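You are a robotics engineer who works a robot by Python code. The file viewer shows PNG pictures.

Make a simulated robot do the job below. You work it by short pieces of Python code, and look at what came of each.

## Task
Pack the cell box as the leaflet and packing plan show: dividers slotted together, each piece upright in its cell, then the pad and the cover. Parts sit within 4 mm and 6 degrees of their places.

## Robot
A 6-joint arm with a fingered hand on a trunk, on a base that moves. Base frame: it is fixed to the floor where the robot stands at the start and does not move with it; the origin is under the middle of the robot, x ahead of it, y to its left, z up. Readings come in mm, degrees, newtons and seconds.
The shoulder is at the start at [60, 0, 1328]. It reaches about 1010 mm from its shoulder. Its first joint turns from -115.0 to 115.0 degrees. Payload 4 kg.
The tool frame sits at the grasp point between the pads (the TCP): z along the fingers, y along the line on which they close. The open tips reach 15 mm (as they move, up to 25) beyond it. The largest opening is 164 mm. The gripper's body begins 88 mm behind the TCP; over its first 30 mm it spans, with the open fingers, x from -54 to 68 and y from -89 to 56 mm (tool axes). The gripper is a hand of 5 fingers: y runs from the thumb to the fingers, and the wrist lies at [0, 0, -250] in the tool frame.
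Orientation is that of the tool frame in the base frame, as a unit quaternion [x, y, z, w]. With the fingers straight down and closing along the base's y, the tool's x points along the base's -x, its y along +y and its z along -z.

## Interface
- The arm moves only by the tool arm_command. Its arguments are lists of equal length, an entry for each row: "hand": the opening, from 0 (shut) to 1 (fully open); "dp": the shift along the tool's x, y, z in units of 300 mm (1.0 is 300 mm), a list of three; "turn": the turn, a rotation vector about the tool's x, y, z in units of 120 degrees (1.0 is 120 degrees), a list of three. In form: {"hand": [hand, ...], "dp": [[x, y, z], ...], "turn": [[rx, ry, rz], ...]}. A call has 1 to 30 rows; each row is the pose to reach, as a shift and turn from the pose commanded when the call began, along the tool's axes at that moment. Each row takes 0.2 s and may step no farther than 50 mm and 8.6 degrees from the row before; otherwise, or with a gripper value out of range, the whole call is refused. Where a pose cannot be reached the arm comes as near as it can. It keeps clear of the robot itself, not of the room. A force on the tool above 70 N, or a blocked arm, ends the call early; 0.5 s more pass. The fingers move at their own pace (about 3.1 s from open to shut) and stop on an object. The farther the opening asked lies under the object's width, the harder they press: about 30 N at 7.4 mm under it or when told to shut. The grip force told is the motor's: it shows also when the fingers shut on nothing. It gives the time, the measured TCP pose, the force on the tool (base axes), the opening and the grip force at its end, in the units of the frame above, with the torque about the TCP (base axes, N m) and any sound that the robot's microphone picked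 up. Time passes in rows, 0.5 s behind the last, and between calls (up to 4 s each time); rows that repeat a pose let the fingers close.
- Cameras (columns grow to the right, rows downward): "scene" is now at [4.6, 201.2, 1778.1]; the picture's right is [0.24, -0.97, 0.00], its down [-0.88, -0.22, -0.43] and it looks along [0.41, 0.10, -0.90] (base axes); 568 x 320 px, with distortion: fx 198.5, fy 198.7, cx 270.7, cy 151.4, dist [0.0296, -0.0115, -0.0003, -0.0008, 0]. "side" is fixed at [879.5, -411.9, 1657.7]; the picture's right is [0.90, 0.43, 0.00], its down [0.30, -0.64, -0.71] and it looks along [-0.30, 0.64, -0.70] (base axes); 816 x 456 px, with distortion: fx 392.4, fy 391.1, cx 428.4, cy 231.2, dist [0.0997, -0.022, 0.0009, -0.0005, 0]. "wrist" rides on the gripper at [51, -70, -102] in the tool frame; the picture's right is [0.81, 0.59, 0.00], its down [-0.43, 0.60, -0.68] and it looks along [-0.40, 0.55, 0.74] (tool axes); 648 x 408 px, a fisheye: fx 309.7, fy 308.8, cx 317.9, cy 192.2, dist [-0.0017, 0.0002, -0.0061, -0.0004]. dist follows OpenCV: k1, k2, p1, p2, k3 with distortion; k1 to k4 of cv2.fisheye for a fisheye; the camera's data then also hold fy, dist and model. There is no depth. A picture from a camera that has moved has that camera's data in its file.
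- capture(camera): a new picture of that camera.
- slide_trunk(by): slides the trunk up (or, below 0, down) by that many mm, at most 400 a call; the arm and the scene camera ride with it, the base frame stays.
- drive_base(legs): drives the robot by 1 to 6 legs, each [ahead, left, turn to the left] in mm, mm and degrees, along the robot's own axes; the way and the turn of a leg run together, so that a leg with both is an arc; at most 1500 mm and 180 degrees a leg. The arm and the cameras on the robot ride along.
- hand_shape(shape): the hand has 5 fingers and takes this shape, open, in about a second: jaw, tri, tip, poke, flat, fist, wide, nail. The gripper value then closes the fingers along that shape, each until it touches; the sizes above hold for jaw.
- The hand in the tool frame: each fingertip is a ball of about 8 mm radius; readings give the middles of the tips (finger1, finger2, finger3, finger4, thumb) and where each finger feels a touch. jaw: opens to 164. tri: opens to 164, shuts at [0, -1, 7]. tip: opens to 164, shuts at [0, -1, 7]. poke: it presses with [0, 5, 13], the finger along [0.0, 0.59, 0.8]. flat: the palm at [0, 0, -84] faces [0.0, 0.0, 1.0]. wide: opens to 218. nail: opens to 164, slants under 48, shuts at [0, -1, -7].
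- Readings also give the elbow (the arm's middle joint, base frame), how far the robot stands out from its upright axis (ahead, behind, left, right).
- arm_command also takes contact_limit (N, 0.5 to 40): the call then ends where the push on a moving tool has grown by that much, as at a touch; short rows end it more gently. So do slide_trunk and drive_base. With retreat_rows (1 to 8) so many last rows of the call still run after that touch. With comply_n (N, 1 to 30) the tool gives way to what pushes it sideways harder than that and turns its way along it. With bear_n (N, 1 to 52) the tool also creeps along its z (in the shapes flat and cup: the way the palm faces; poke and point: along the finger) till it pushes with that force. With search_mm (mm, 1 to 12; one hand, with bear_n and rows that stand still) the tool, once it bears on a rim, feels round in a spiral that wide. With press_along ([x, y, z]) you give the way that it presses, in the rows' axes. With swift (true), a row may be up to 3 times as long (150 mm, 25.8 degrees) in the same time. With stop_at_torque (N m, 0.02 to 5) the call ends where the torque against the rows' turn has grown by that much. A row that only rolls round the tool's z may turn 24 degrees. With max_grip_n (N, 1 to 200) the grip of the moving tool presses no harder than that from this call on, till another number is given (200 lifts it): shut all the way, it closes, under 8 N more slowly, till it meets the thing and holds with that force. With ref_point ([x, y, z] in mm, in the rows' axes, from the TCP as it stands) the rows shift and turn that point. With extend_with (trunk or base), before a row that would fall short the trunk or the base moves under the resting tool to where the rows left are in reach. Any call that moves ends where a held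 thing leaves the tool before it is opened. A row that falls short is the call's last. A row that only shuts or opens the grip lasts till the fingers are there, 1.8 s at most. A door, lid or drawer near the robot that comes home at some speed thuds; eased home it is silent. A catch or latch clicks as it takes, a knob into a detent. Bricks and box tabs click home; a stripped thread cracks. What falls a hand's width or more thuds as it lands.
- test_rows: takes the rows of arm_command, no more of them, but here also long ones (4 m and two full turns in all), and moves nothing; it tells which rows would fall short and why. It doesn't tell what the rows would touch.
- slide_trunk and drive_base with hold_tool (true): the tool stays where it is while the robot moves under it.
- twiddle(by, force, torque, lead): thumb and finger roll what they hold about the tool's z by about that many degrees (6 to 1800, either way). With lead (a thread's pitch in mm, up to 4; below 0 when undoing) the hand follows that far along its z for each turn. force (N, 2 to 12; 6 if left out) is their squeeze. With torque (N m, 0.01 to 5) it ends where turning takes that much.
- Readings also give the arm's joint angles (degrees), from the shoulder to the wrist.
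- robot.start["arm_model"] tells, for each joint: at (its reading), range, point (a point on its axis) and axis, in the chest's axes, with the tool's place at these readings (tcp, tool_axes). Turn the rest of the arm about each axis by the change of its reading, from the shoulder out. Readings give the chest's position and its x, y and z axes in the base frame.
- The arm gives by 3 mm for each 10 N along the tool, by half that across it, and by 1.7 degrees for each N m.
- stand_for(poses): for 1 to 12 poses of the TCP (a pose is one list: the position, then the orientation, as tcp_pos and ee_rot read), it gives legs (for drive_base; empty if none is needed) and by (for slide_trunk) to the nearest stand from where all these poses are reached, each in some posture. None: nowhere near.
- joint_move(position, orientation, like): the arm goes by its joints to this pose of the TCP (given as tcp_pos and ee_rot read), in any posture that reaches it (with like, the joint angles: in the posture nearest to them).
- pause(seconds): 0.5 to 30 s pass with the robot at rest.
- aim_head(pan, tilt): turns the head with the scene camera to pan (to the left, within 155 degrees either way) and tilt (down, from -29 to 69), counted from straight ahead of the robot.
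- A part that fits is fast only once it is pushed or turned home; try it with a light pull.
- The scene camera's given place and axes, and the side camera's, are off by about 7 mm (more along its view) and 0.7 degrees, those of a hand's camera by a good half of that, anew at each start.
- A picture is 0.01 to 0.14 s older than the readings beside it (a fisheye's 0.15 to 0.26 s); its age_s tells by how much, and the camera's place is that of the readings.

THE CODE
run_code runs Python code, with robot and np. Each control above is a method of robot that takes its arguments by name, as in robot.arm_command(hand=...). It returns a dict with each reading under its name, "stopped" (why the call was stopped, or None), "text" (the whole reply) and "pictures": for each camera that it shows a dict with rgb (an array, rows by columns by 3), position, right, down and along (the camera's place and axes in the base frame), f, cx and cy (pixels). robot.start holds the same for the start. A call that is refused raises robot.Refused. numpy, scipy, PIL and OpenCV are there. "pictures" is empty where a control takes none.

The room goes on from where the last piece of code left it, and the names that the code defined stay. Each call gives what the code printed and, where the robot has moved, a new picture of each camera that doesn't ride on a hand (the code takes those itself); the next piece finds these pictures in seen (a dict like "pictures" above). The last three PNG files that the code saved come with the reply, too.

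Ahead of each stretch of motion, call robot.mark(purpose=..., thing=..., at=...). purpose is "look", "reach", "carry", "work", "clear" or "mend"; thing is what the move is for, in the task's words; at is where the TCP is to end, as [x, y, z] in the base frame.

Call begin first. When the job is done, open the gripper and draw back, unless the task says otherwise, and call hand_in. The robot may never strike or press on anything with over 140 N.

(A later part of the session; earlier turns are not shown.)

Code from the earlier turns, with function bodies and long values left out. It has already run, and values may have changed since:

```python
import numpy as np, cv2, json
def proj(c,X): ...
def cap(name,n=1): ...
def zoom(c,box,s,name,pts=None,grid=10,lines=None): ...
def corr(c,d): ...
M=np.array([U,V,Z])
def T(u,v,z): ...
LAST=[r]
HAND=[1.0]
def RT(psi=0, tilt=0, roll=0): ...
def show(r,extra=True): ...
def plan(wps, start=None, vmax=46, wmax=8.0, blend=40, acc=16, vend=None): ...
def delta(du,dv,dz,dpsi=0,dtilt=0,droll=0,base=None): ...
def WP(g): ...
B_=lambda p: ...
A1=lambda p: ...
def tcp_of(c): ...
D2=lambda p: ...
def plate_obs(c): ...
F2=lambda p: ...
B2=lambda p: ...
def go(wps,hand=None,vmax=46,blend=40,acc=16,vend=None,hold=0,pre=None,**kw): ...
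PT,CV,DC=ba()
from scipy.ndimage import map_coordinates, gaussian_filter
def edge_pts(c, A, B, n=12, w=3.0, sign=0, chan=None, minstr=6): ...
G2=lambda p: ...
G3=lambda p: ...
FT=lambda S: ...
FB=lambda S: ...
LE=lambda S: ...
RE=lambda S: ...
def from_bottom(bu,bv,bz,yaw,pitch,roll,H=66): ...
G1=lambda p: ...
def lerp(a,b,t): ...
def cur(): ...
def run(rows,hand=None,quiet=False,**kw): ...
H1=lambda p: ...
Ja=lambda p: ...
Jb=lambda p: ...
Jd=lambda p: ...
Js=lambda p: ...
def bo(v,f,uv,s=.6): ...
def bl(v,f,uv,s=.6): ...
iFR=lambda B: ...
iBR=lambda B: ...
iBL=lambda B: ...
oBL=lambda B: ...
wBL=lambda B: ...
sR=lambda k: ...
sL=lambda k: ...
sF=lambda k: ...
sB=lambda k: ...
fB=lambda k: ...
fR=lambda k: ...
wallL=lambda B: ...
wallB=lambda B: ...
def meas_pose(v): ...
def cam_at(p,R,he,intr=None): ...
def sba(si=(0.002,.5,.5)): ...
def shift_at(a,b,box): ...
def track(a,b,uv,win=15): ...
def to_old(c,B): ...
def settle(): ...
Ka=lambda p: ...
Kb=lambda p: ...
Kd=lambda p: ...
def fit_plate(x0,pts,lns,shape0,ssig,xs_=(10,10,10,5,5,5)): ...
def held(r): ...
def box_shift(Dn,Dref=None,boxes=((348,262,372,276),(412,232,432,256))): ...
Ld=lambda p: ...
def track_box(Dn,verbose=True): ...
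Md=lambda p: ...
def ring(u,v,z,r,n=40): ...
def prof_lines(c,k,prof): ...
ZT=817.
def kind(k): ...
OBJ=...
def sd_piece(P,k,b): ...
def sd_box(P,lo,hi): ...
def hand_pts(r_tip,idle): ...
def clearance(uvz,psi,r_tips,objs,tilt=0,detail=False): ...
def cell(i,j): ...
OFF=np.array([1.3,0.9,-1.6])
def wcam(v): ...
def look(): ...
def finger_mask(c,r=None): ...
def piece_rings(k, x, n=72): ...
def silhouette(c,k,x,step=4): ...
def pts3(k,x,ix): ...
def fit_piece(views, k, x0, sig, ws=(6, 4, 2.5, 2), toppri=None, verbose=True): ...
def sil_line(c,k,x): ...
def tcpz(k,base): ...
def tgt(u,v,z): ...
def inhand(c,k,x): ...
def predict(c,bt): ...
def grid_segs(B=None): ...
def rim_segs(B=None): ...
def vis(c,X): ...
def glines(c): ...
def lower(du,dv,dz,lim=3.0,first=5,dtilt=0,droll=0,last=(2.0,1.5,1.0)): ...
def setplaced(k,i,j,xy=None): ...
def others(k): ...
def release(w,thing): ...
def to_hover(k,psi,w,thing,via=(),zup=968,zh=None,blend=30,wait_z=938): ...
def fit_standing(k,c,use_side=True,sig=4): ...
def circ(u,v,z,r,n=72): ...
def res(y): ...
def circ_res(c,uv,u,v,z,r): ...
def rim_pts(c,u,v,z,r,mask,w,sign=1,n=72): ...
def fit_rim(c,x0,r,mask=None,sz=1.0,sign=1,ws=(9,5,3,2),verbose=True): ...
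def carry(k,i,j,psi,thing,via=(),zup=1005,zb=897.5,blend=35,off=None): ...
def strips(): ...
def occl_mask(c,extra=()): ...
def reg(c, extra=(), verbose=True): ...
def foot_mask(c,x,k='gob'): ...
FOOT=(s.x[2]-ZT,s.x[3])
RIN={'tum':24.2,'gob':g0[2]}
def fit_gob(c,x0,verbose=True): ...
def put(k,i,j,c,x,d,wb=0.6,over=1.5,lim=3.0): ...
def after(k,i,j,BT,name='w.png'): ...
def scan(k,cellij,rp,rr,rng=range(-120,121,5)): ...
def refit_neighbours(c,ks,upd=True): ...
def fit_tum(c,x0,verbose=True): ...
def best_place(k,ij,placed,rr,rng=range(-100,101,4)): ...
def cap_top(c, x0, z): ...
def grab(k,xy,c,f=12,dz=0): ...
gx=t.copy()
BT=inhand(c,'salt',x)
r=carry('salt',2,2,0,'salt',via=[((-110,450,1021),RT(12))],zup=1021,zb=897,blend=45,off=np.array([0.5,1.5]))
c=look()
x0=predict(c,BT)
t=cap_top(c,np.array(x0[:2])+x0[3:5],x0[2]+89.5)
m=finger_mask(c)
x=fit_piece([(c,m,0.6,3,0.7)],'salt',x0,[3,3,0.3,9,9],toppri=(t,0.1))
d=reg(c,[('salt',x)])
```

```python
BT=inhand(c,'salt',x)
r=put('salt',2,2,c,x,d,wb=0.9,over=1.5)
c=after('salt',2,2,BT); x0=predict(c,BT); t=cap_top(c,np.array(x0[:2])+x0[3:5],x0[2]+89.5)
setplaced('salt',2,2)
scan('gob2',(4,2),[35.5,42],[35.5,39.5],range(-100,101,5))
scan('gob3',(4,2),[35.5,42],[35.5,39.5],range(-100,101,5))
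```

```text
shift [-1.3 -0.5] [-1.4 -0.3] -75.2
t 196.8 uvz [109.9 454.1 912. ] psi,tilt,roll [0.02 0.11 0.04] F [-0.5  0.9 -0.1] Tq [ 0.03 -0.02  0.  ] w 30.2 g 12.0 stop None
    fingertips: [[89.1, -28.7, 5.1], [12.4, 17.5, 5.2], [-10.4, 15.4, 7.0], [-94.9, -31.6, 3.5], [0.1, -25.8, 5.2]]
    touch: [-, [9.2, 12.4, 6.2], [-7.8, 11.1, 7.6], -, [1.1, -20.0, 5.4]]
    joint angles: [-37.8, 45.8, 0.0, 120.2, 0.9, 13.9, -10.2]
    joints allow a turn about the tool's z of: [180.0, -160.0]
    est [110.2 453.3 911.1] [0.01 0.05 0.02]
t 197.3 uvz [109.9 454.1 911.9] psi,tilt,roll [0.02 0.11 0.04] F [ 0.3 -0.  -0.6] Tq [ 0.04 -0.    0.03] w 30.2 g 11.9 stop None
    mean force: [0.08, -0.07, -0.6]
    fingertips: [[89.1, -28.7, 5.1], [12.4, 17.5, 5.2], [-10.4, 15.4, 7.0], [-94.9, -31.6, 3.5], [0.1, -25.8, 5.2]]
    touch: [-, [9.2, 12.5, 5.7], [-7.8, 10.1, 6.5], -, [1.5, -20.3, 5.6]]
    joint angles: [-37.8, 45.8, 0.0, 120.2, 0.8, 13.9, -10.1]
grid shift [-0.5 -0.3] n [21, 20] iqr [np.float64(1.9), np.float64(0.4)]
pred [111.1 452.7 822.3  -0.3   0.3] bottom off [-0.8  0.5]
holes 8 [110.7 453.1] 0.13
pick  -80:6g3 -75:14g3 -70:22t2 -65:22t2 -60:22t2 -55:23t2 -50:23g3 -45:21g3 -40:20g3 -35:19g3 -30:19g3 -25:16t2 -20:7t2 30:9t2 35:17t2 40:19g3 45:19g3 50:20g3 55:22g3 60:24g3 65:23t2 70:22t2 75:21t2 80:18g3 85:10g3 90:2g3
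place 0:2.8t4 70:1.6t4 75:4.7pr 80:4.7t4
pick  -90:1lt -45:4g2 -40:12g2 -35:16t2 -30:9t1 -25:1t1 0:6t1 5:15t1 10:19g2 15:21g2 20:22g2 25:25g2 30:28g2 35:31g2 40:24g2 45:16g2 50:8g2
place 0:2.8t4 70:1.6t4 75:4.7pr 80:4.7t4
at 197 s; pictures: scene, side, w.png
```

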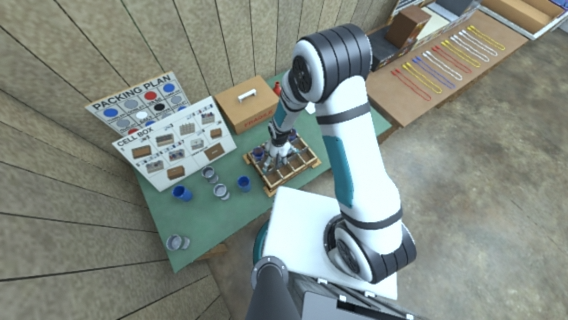

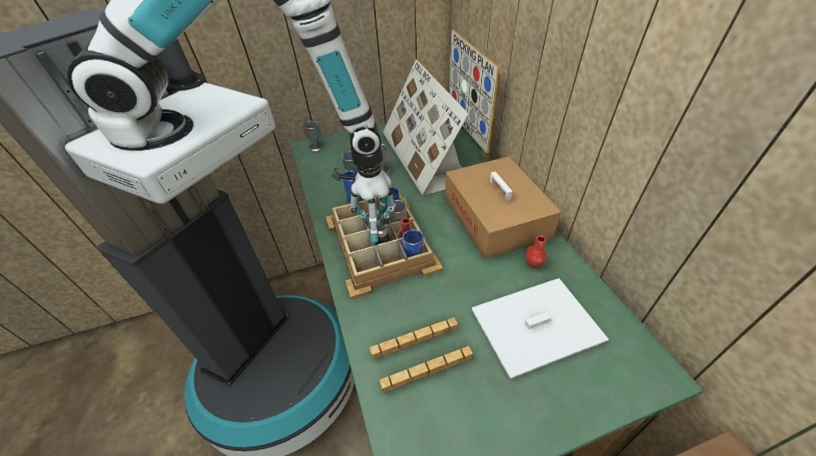

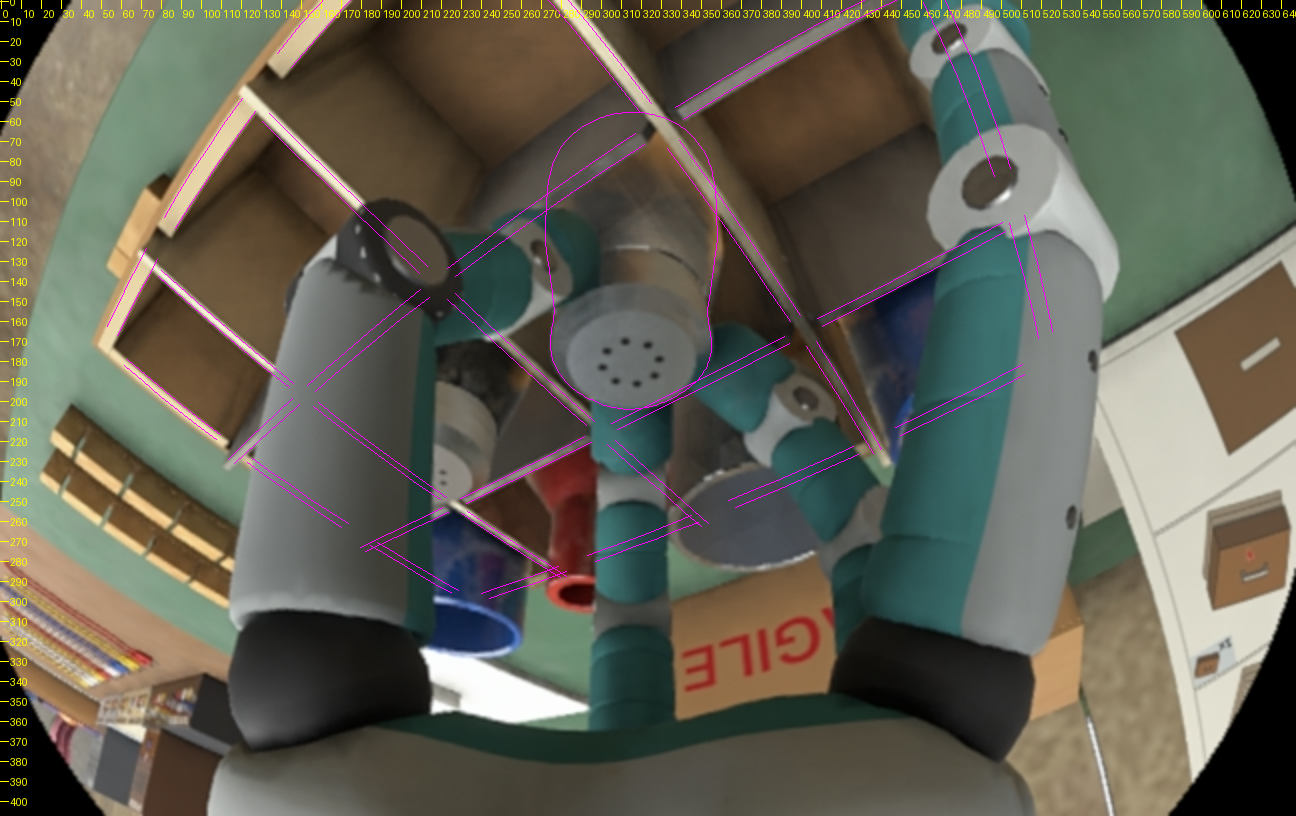

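```python
r=release(42,'salt'); show(r)
r=to_hover('gob3',28,70,'goblet',via=[((-60,500,968),RT(15))])
if r:
    c=look(); print(M@c['tcp'][0]); o=OBJ['gob3']; x=fit_gob(c,[*o,0,0])
    L=[sil_line(c,'gob3',x)]+refit_neighbours(c,['tum2','gob2','gob1','tum1'])
    zoom(c,(0,0,648,408),2,'w.png',lines=L)
```

```text
t 198.8 uvz [111.1 453.4 911.3] psi,tilt,roll [0.02 0.11 0.04] F [ 0.1 -0.2 -1. ] Tq [0.02 0.03 0.02] w 40.4 g 0.1 stop None
    mean force: [-0.2, 0.12, 0.45]
    fingertips: [[109.7, -35.4, -7.1], [17.0, 23.2, 7.2], [-17.1, 22.5, 6.5], [-105.8, -35.3, -4.5], [-0.1, -29.1, 6.9]]
    joint angles: [-37.7, 46.0, 0.0, 120.2, 0.8, 13.8, -10.2]
    joints allow a turn about the tool's z of: [180.0, -160.0]
t 201.5 uvz [-195.8  561.4  937.4] psi,tilt,roll [27.88 -0.1  -0.13] F [-1.1  1.   0.4] Tq [-0.03  0.   -0.01] w 69.0 g 0.1 stop None
    fingertips: [[111.9, -36.7, -11.0], [25.5, 34.5, 6.7], [-24.6, 34.8, 7.4], [-112.0, -37.4, -11.3], [-0.6, -42.7, 7.1]]
    joint angles: [-71.7, 54.5, 0.0, 91.5, -0.1, 33.6, -3.2]
    joints allow a turn about the tool's z of: [170.0, -170.0]
    est [-195.4  561.2  935.4] [27.96 -0.03 -0.04]
[-193.19005691  562.64184912  934.35592838]
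rim [-195.2  562.6  912.4] n 67 inl 1.0
goblet [-195.1  562.5  817.1   -0.1    0.1] n 66 inl 1.0
at 202 s; pictures: scene, side, w.png
```

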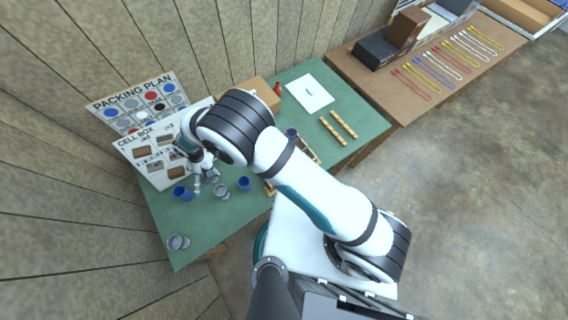

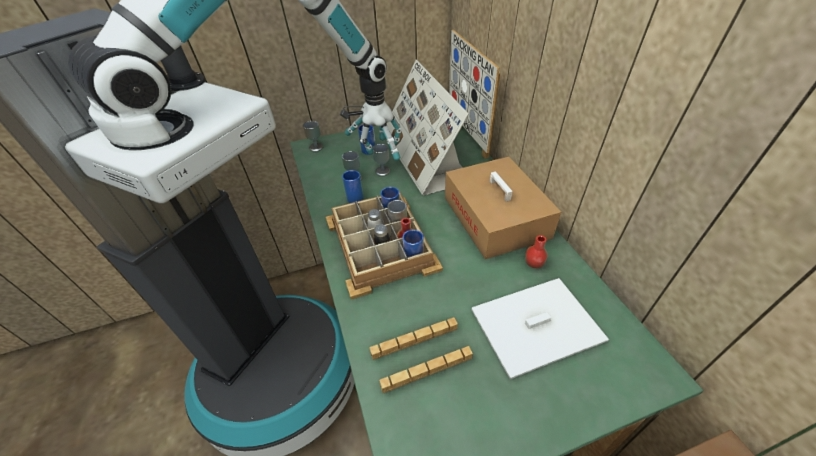

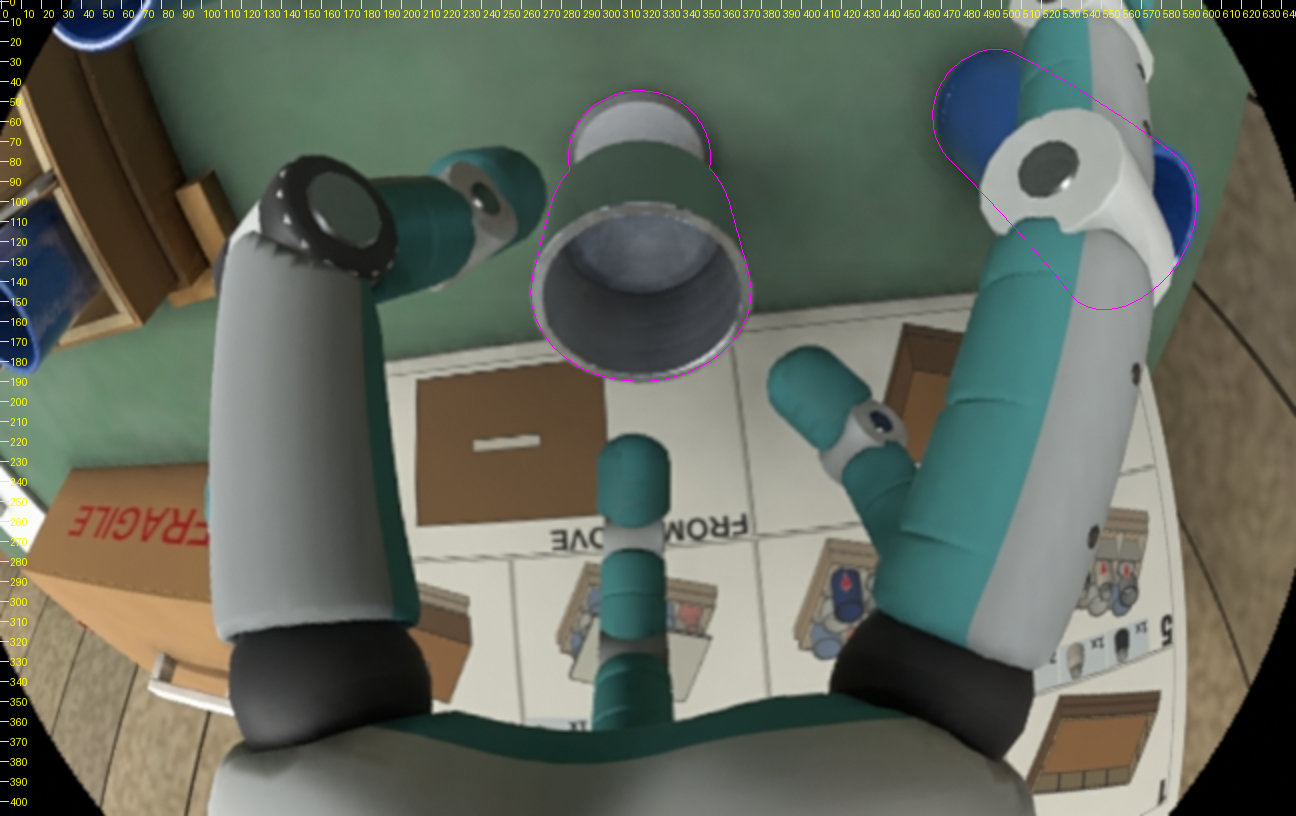

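```python
FIT={'gob':fit_gob,'tum':fit_tum}
def pick_carry(k,x,c,i,j,psi,thing,via=(),zup=1024,dz=0):
    gx=np.array(x[:2])+0.5*np.array(x[3:5]); OBJ[k][:2]=gx
    r=grab(k,gx,c,dz=dz); c=look(); x=FIT[kind(k)](c,[*gx,ZT,0,0]); zt=(M@c['tcp'][0])[2]; x[2]=0.7*ZT+0.3*x[2]; BT=inhand(c,k,x); print('tcp z',zt.round(1),np.round(BT,1))
    tt=LAST[0]['text']; print([l for l in tt.split('\n') if l.startswith('touch')])
    if not held(LAST[0]): print('NOT HELD'); zoom(c,(0,0,648,408),2,'w.png'); return c,x,None,BT
    o=-(M@(RT(psi)@(0.6*BT[0]+0.4*BT[1])))
    r=carry(k,i,j,psi,thing,via=via,zup=zup,blend=45,off=o)
    if r is None: return c,x,None,BT
    c=look(); show(LAST[0]); x0=predict(c,BT); print(np.round(x0,1),M@c['tcp'][0]); x=FIT[kind(k)](c,x0); d=reg(c,[(k,x)]); print('off',(cell(i,j)+d-x[:2]).round(1))
    zoom(c,(120,0,520,260),3.5,'w.png',lines=[sil_line(c,k,x)]+glines(c)); x[2]=0.5*(x[2]+x0[2])
    return c,x,d,inhand(c,k,x)
c,x,d,BT=pick_carry('gob3',x,c,4,2,77,'goblet',via=[((0,500,1024),RT(50))])
```

```text
t 204.1 uvz [-198.8  563.8  909.7] psi,tilt,roll [27.88 -0.1  -0.13] F [-0.4 -0.3 -0.7] Tq [-0.04 -0.01  0.  ] w 50.0 g 12.0 stop None
    fingertips: [[109.1, -35.5, -7.8], [19.1, 27.1, 6.2], [-18.9, 25.5, 6.3], [-111.2, -35.9, -10.3], [0.1, -32.8, 5.5]]
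    touch: [-, [17.7, 21.2, 6.4], [-16.0, 21.2, 6.4], -, [0.0, -26.9, 6.5]]
    joint angles: [-71.9, 58.1, 0.0, 89.2, -0.1, 32.2, -3.0]
    joints allow a turn about the tool's z of: [170.0, -170.0]
    est [-197.8  562.8  909.5] [27.94 -0.05 -0.07]
rim [-196.7  564.2  912.4] n 63 inl 0.98
goblet [-195.8  560.7  817.1   -0.9    3.5] n 69 inl 0.81
tcp z 907.1 [[ 1.4 -3.9 90.1]
 [ 0.3 -0.1 -4.9]]
['touch: [-, [16.7, 21.9, 4.6], [-15.6, 20.6, 5.7], -, [-0.5, -26.5, 5.3]]']
t 208.0 uvz [240.  451.4 988.1] psi,tilt,roll [77.24  0.08 -0.14] F [-0.9  0.7 -1.3] Tq [ 0.02 -0.02 -0.01] w 49.4 g 11.7 stop None
    fingertips: [[89.2, -28.6, 4.9], [19.2, 26.8, 5.6], [-18.3, 26.2, 6.5], [-88.8, -28.0, 5.3], [0.1, -32.8, 5.5]]
    touch: [-, [16.1, 22.1, 5.7], [-15.1, 22.1, 5.7], -, [-0.1, -25.9, 6.1]]
    joint angles: [-21.2, 36.9, 0.0, 117.4, 0.6, 25.6, -103.5]
    joints allow a turn about the tool's z of: [270.0, -70.0]
    est [240.8 452.3 989.5] [77.07  0.02 -0.04]
t 208.5 uvz [239.9 451.6 987.9] psi,tilt,roll [77.13 -0.03 -0.11] F [-0.1  0.1 -1.4] Tq [ 0.04 -0.01 -0.03] w 49.4 g 11.7 stop None
    mean force: [-0.01, 0.26, -1.19]
    fingertips: [[89.2, -28.6, 4.9], [19.2, 26.8, 5.6], [-18.3, 26.2, 6.5], [-88.8, -28.0, 5.3], [0.1, -32.8, 5.5]]
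    touch: [-, [15.8, 23.1, 5.4], [-15.2, 20.8, 6.0], -, [-0.1, -25.6, 5.9]]
    joint angles: [-21.3, 36.9, 0.0, 117.4, 0.5, 25.5, -103.4]
[245.5 450.4 895.4  -3.2   1.8] [242.28641195 452.49155016 985.43596297]
rim [241.8 452.  990.8] n 72 inl 0.97
goblet [246.1 450.2 895.5  -4.2   1.8] n 67 inl 0.82
grid shift [0.5 0. ] n [13, 10] iqr [np.float64(0.5), np.float64(0.1)]
off [-1.   1.9]
at 209 s; pictures: scene, side, w.png
```

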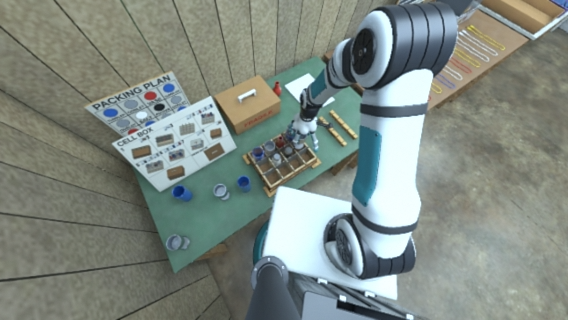

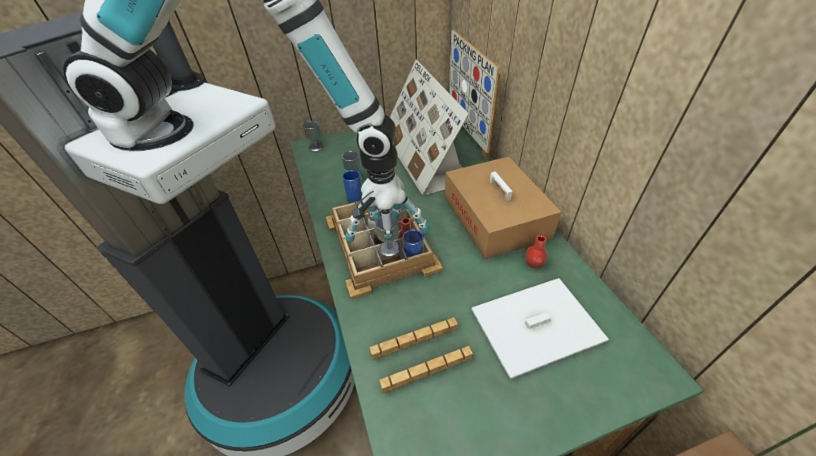

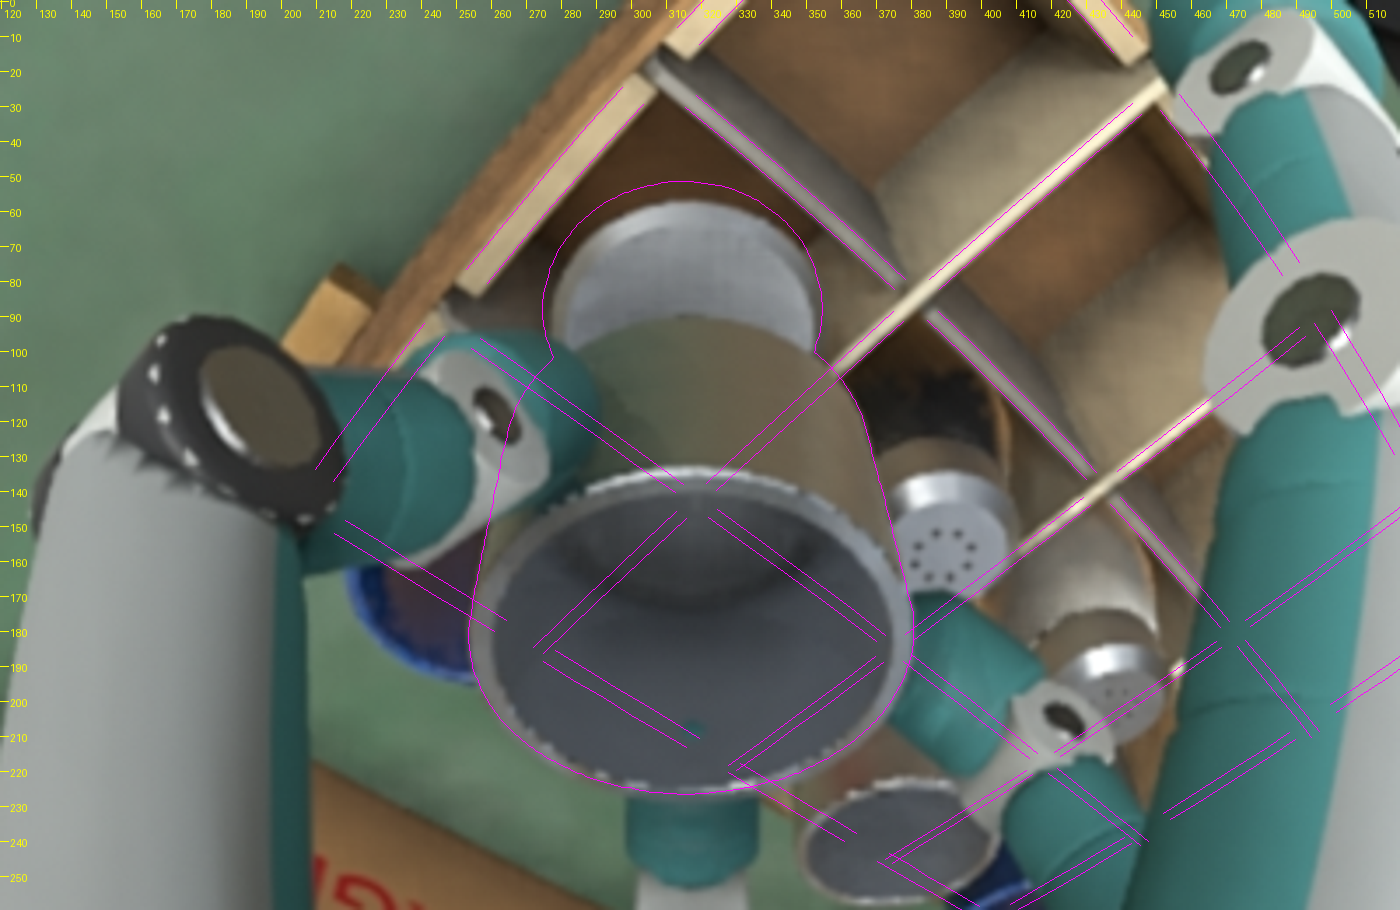

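```python
def fit_gob(c,x0,verbose=True):
    y=fit_rim(c,[x0[0]+x0[3],x0[1]+x0[4],x0[2]+95.3],RIN['gob'],verbose=verbose); zb=y[2]-95.3
    mm=foot_mask(c,[y[0],y[1],zb,0,0]); best=None
    g=np.stack([gaussian_filter(c['rgb'][...,n].astype(float),0.7) for n in range(3)]); gm=np.sqrt(sum(a**2+b**2 for a,b in (np.gradient(ch) for ch in g)))
    def score(q):
        s=0
        for z,r in ((1.0,26.5),(FOOT[0],FOOT[1])):
            P=proj(c,circ(q[0],q[1],zb+z,r,120)); ok=mm[P[:,1].astype(int),P[:,0].astype(int)]==0
            s+=np.sqrt(map_coordinates(gm,[P[ok,1],P[ok,0]],order=1)).mean()
        return s
    cand=[(score((y[0]+a,y[1]+b)),a,b) for a in np.arange(-7,7.1,.35) for b in np.arange(-7,7.1,.35)]; s,a,b=max(cand)
    x=np.array([y[0]+a,y[1]+b,zb,-a,-b])
    if verbose: print('goblet',x.round(1),'score',round(s,1))
    return x
FIT['gob']=fit_gob
x=fit_gob(c,[242,452,895.4,0,0]); print('off',(cell(4,2)+d-x[:2]).round(1))
zoom(c,(220,20,420,240),4.5,'w.png',lines=[sil_line(c,'gob3',x),proj(c,circ(x[0],x[1],x[2]+FOOT[0],FOOT[1]))])
D=cap('side',8); Dc=corr(D,DC[1]); zoom(Dc,(340,170,440,280),9,'s.png',lines=[sil_line(Dc,'gob3',x)])
```

```text
rim [241.8 452.  990.8] n 72 inl 0.97
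goblet [242.5 452.3 895.5  -0.7  -0.3] score 9.8
off [ 2.5 -0.2]
at 209 s; pictures: w.png, s.png
```

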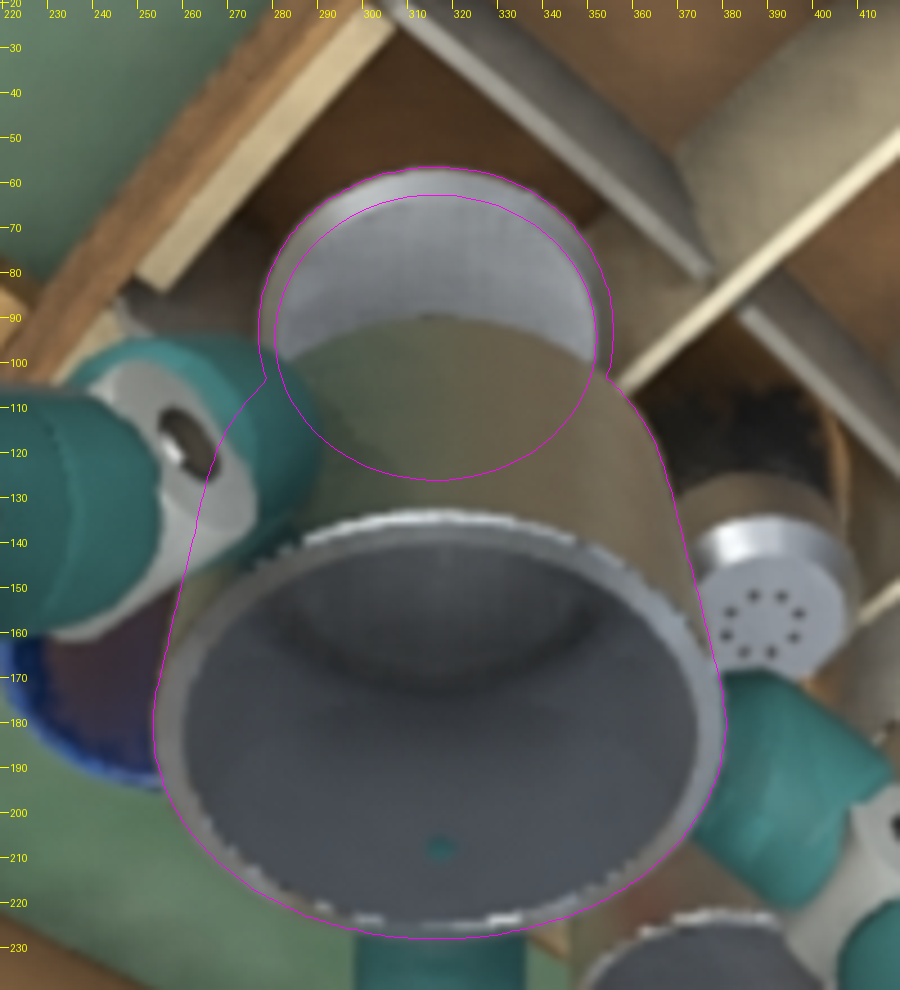

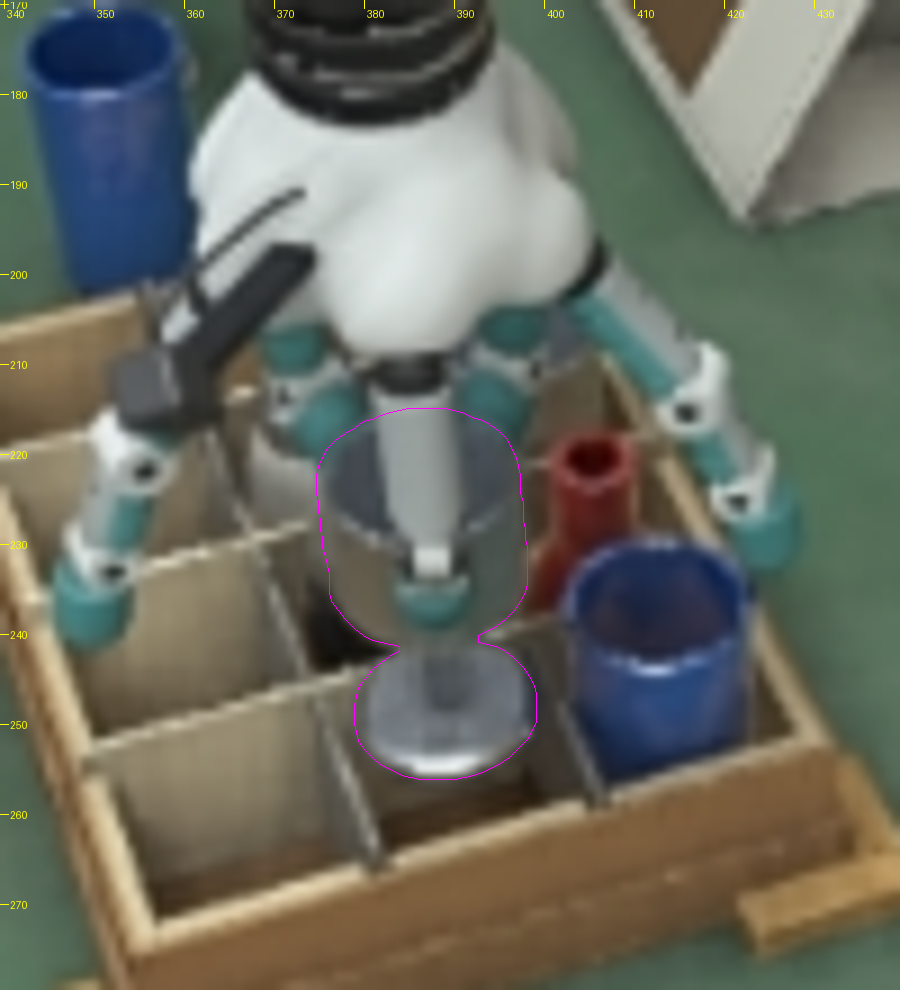

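```python
BT=inhand(c,'gob3',x)
r=put('gob3',4,2,c,x,d,over=1.5)
c=after('gob3',4,2,BT)
setplaced('gob3',4,2)
scan('gob2',(1,2),[35.5,42],[35.5,39.5],range(-100,101,3))
```

```text
shift [ 2.8 -0.1] [ 2.9 -0.6] -75.6
t 213.0 uvz [245.1 452.4 914.6] psi,tilt,roll [77.13 -0.07 -0.22] F [-0.4 -0.5  0.2] Tq [0.03 0.03 0.02] w 49.4 g 12.4 stop stopped in row 19: the force on the tool changed by as much as was asked; the commanded pose now lies on the row's line, as far along as the tool got
    fingertips: [[89.2, -28.6, 4.9], [19.2, 26.8, 5.6], [-18.3, 26.2, 6.5], [-88.8, -28.0, 5.3], [0.1, -32.8, 5.5]]
    touch: [-, [16.9, 22.0, 5.8], [-15.1, 22.6, 5.5], -, [0.2, -26.2, 5.8]]
    joint angles: [-20.8, 47.9, 0.0, 113.2, 0.8, 18.8, -104.2]
    joints allow a turn about the tool's z of: [270.0, -70.0]
    stopped in row 19: the force on the tool changed by as much as was asked; the commanded pose now lies on the row's line, as far along as the tool got
    est [244.2 451.9 914.6] [77.09 -0.   -0.1 ]
t 213.5 uvz [244.7 452.5 914.8] psi,tilt,roll [77.13  0.08 -0.14] F [ 0.5 -0.5  0. ] Tq [-0.01  0.03  0.02] w 49.0 g 12.1 stop None
    mean force: [-0.13, -0.38, 0.51]
    fingertips: [[89.2, -28.6, 4.9], [18.4, 27.1, 6.5], [-18.4, 26.6, 6.5], [-88.8, -28.0, 5.3], [0.1, -32.8, 5.5]]
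    touch: [-, [15.0, 22.2, 6.6], [-15.9, 21.9, 6.0], -, [0.2, -25.6, 5.9]]
    joint angles: [-20.9, 47.9, 0.0, 113.2, 0.8, 18.8, -104.1]
grid shift [ 0.3 -0.2] n [5, 10] iqr [np.float64(2.5), np.float64(0.6)]
pred [246.7 452.9 822.1  -0.7  -0.2] bottom off [1.8 1. ]
rim [246.1 452.9 917.5] n 72 inl 0.97
top off centre [1.2 1. ]
pick  -100:34t2 -97:32t2 -94:30t2 -91:28t2 -88:27t2 -85:25t2 -82:24t2 -79:23t2 -76:22t2 -73:22t2 -70:22t2 -67:21t2 -64:22t2 -61:22t2 -58:23t2 -55:23t2 -52:24t1 -49:24t1 -46:25t1 -43:26t1 -40:29t1 -37:32t1 -34:30t2 -31:25t2 -28:20t2 -25:16t2 -22:11t2 -19:6t2 26:3t2 29:7t2 32:12t2 35:17t2 38:22t2 41:26t2 44:31t2 47:32t2 50:30t2 53:28t2 56:27t2 59:25t2 62:24t2 65:23t2 68:22t2 71:22t2 74:22t2 77:21t2 80:22t2 83:22t2 86:23t2 89:23t2 92:25t2 95:26t2 98:27t2
place -82:3.0t3 -79:6.2t3 -76:5.0st -73:3.5st -70:1.3t3
at 214 s; pictures: scene, side, w.png
```

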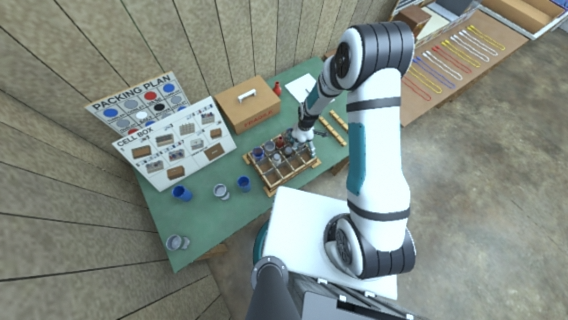

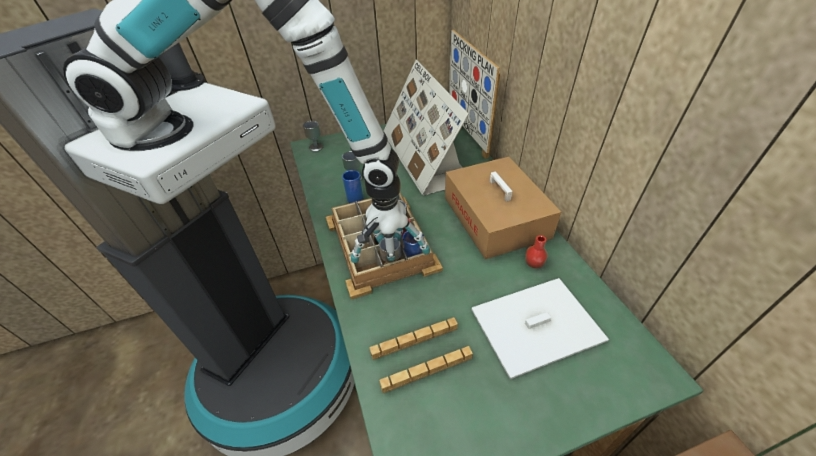

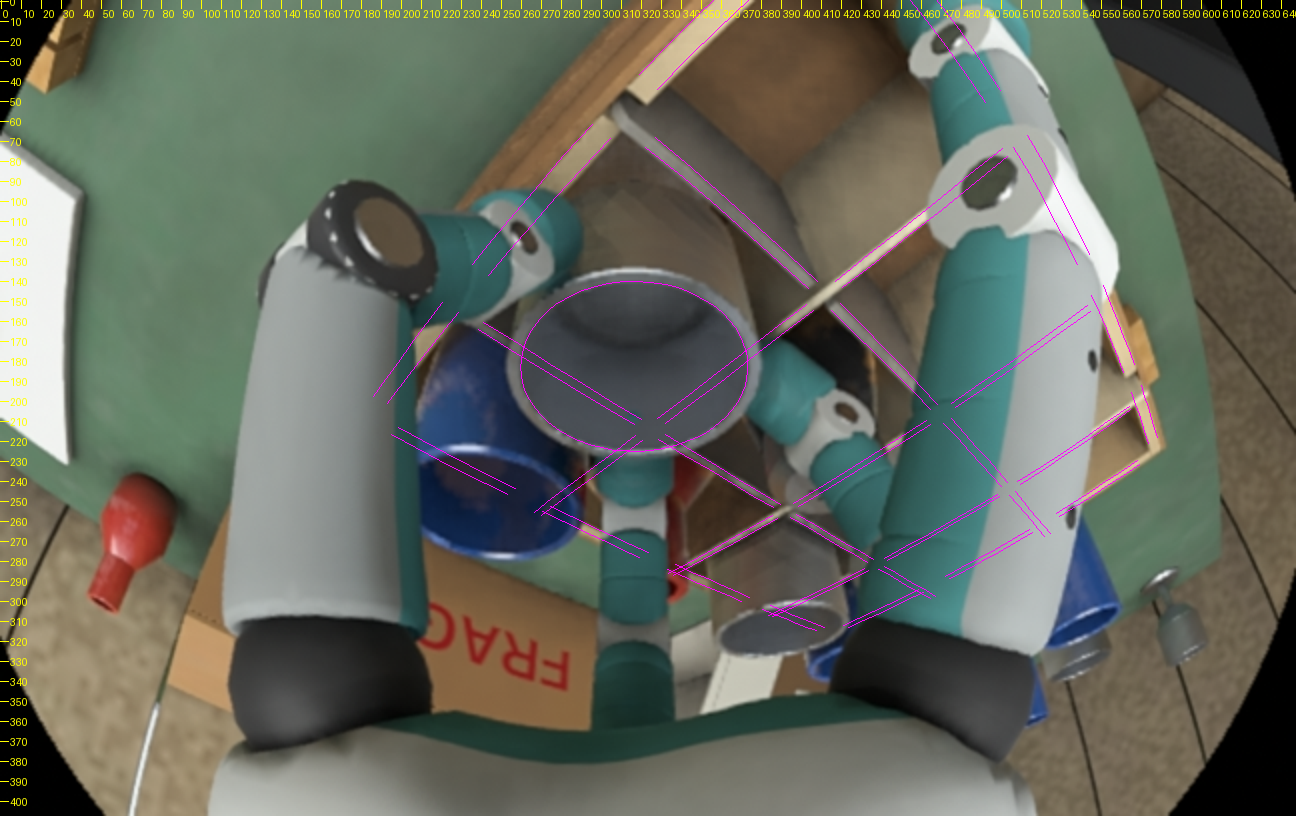

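```python
r=release(62,'goblet'); show(r)
r=to_hover('gob2',-37,70,'goblet',via=[((30,475,968),RT(20))])
if r:
    c=look(); print(M@c['tcp'][0]); o=OBJ['gob2']; x=fit_gob(c,[*o,0,0])
    L=[sil_line(c,'gob2',x)]+refit_neighbours(c,['tum2','gob1','tum1'])
    zoom(c,(0,0,648,408),2,'w.png',lines=L)
```

```text
t 214.9 uvz [244.8 452.7 913.7] psi,tilt,roll [77.13 -0.03 -0.11] F [-0.1  0.1 -0.5] Tq [ 0.01 -0.01  0.01] w 61.8 g 0.1 stop None
    mean force: [-0.19, -0.04, 0.3]
    fingertips: [[107.6, -35.0, -5.0], [23.8, 30.2, 6.8], [-23.0, 30.5, 6.5], [-108.8, -36.5, -7.7], [-0.2, -38.7, 5.7]]
    joint angles: [-20.9, 47.9, 0.0, 113.2, 0.7, 18.7, -103.9]
    joints allow a turn about the tool's z of: [270.0, -70.0]
t 219.1 uvz [-188.4  459.3  936.5] psi,tilt,roll [-36.92   0.15  -0.18] F [-0.8  0.2 -0.5] Tq [0.01 0.01 0.02] w 69.1 g 0.0 stop None
    fingertips: [[112.2, -36.0, -11.4], [25.4, 34.6, 7.1], [-24.4, 33.1, 7.6], [-113.5, -36.6, -10.5], [-0.8, -43.1, 5.9]]
    joint angles: [-76.1, 45.9, 0.0, 111.2, -0.4, 22.5, 66.2]
    joints allow a turn about the tool's z of: [100.0, -240.0]
    est [-188.5  457.9  935.2] [-36.98   0.04  -0.05]
[-186.7537261   459.24751993  934.2821524 ]
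rim [-190.5  456.1  913.2] n 70 inl 0.99
goblet [-189.8  455.8  817.9   -0.7    0.4] score 9.5
tum2 rim [-77.3 433.  906.7] moved [ 6.2 -0.5]
at 220 s; pictures: scene, side, w.png
```

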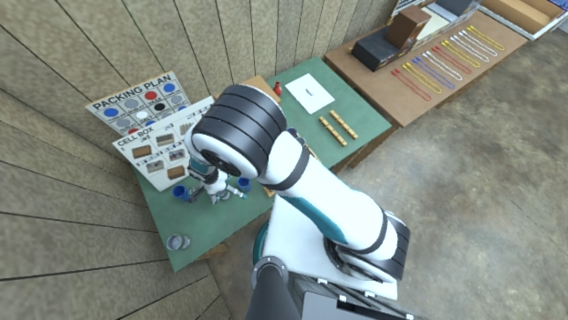

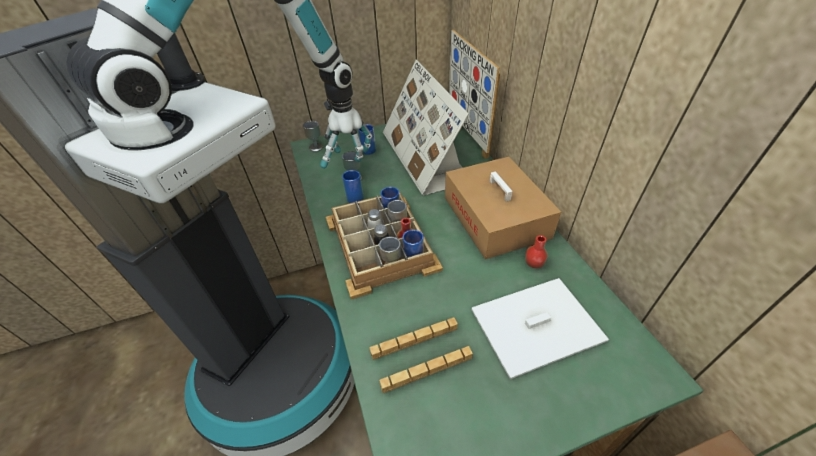

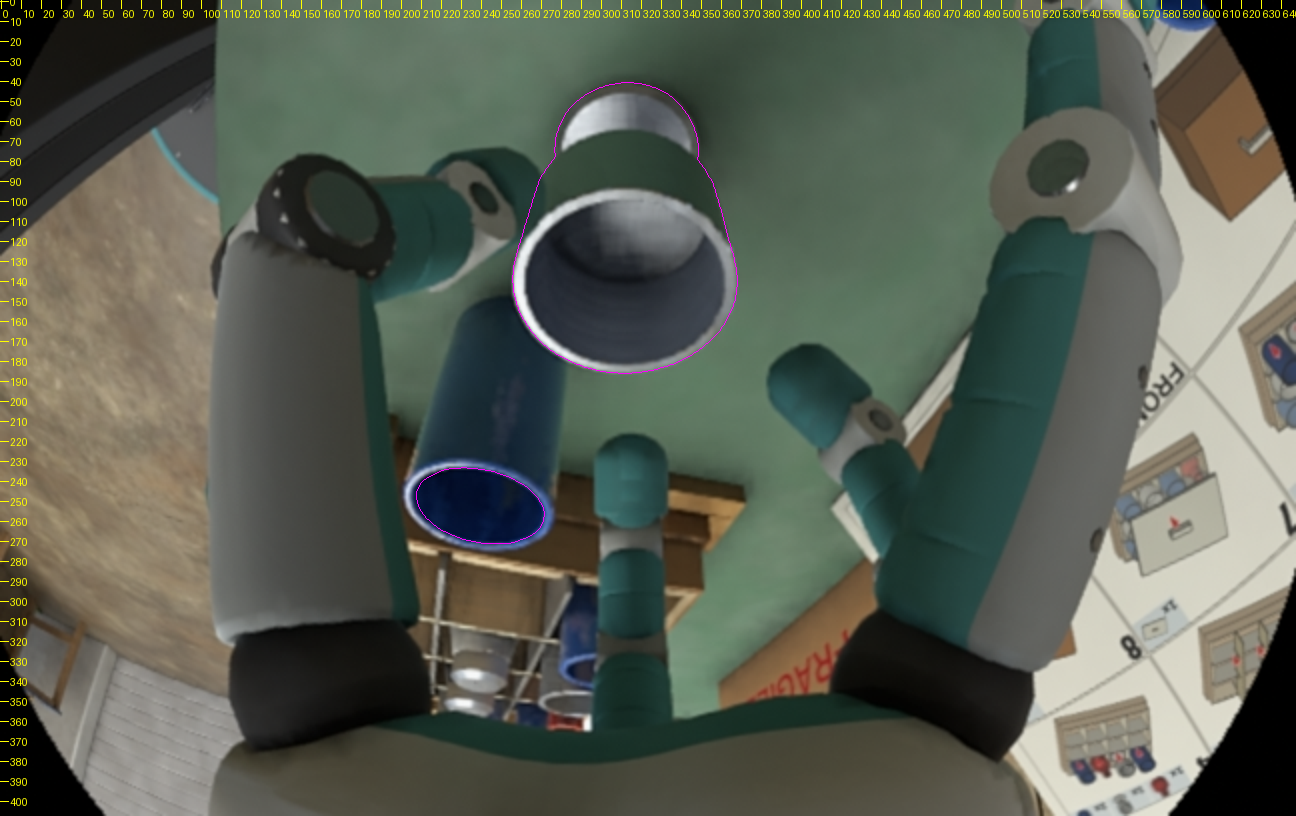

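```python
c,x,d,BT=pick_carry('gob2',x,c,1,2,-78,'goblet')
```

```text
t 222.1 uvz [-190.3  455.9  911.3] psi,tilt,roll [-36.92   0.22  -0.26] F [ 0.7  0.8 -0.6] Tq [ 0.01 -0.02 -0.01] w 51.2 g 12.4 stop None
    fingertips: [[101.2, -33.1, -2.4], [18.8, 25.7, 5.8], [-20.1, 26.1, 6.3], [-103.2, -33.8, -2.5], [-0.1, -32.3, 6.2]]
    touch: [-, [15.4, 22.4, 6.1], [-16.1, 21.5, 4.9], -, [-1.7, -28.5, 6.2]]
    joint angles: [-76.7, 49.7, 0.0, 109.7, -0.4, 20.2, 66.8]
    joints allow a turn about the tool's z of: [100.0, -240.0]
    est [-190.8  455.7  909.9] [-36.96   0.1   -0.12]
rim [-189.6  456.   913.7] n 72 inl 0.99
goblet [-189.3  456.4  818.4   -0.3   -0.3] score 10.1
tcp z 908.3 [[-0.9 -0.5 90.9]
 [-0.5 -0.5 -4.1]]
['touch: [-, [14.1, 22.2, 6.6], [-16.5, 22.3, 6.5], -, [-1.3, -27.9, 6.1]]']
t 225.3 uvz [ 45.9 453.9 989. ] psi,tilt,roll [-78.14   0.01   0.26] F [-0.6  0.7 -0.9] Tq [-0.01  0.    0.03] w 50.7 g 12.0 stop None
    fingertips: [[88.5, -29.1, 5.0], [18.8, 25.7, 5.8], [-20.1, 26.1, 6.3], [-99.1, -33.3, 0.1], [-0.1, -32.3, 6.2]]
    touch: [-, [14.2, 21.9, 5.2], [-16.3, 21.9, 6.0], -, [-1.7, -27.6, 5.6]]
    joint angles: [-46.6, 33.0, 0.0, 125.4, 1.0, 21.5, 76.6]
    joints allow a turn about the tool's z of: [90.0, -250.0]
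    est [ 45.5 453.  989.8] [-78.04   0.     0.08]
t 225.8 uvz [ 45.8 453.8 989.1] psi,tilt,roll [-78.08   0.01   0.26] F [-0.5  0.9 -1.7] Tq [ 0.03 -0.02  0.  ] w 50.6 g 11.9 stop None
    mean force: [-0.27, 0.06, -1.75]
    fingertips: [[88.5, -29.1, 5.0], [18.8, 25.7, 5.8], [-20.1, 26.1, 6.3], [-99.1, -33.3, 0.1], [-0.1, -32.3, 6.2]]
    touch: [-, [14.8, 22.3, 5.6], [-15.7, 22.6, 6.0], -, [-1.2, -26.2, 5.8]]
    joint angles: [-46.7, 33.0, 0.0, 125.4, 0.9, 21.5, 76.7]
[ 45.9 453.5 896.2   0.3   0.5] [ 46.66627745 454.58067512 987.08831098]
rim [ 46.6 453.8 992.2] n 72 inl 0.99
goblet [ 45.9 453.1 896.9   0.7   0.7] score 11.3
grid shift [-0.4  1.3] n [13, 4] iqr [np.float64(0.1), np.float64(0.2)]
off [-0.   0.9]
at 226 s; pictures: scene, side, w.png
```

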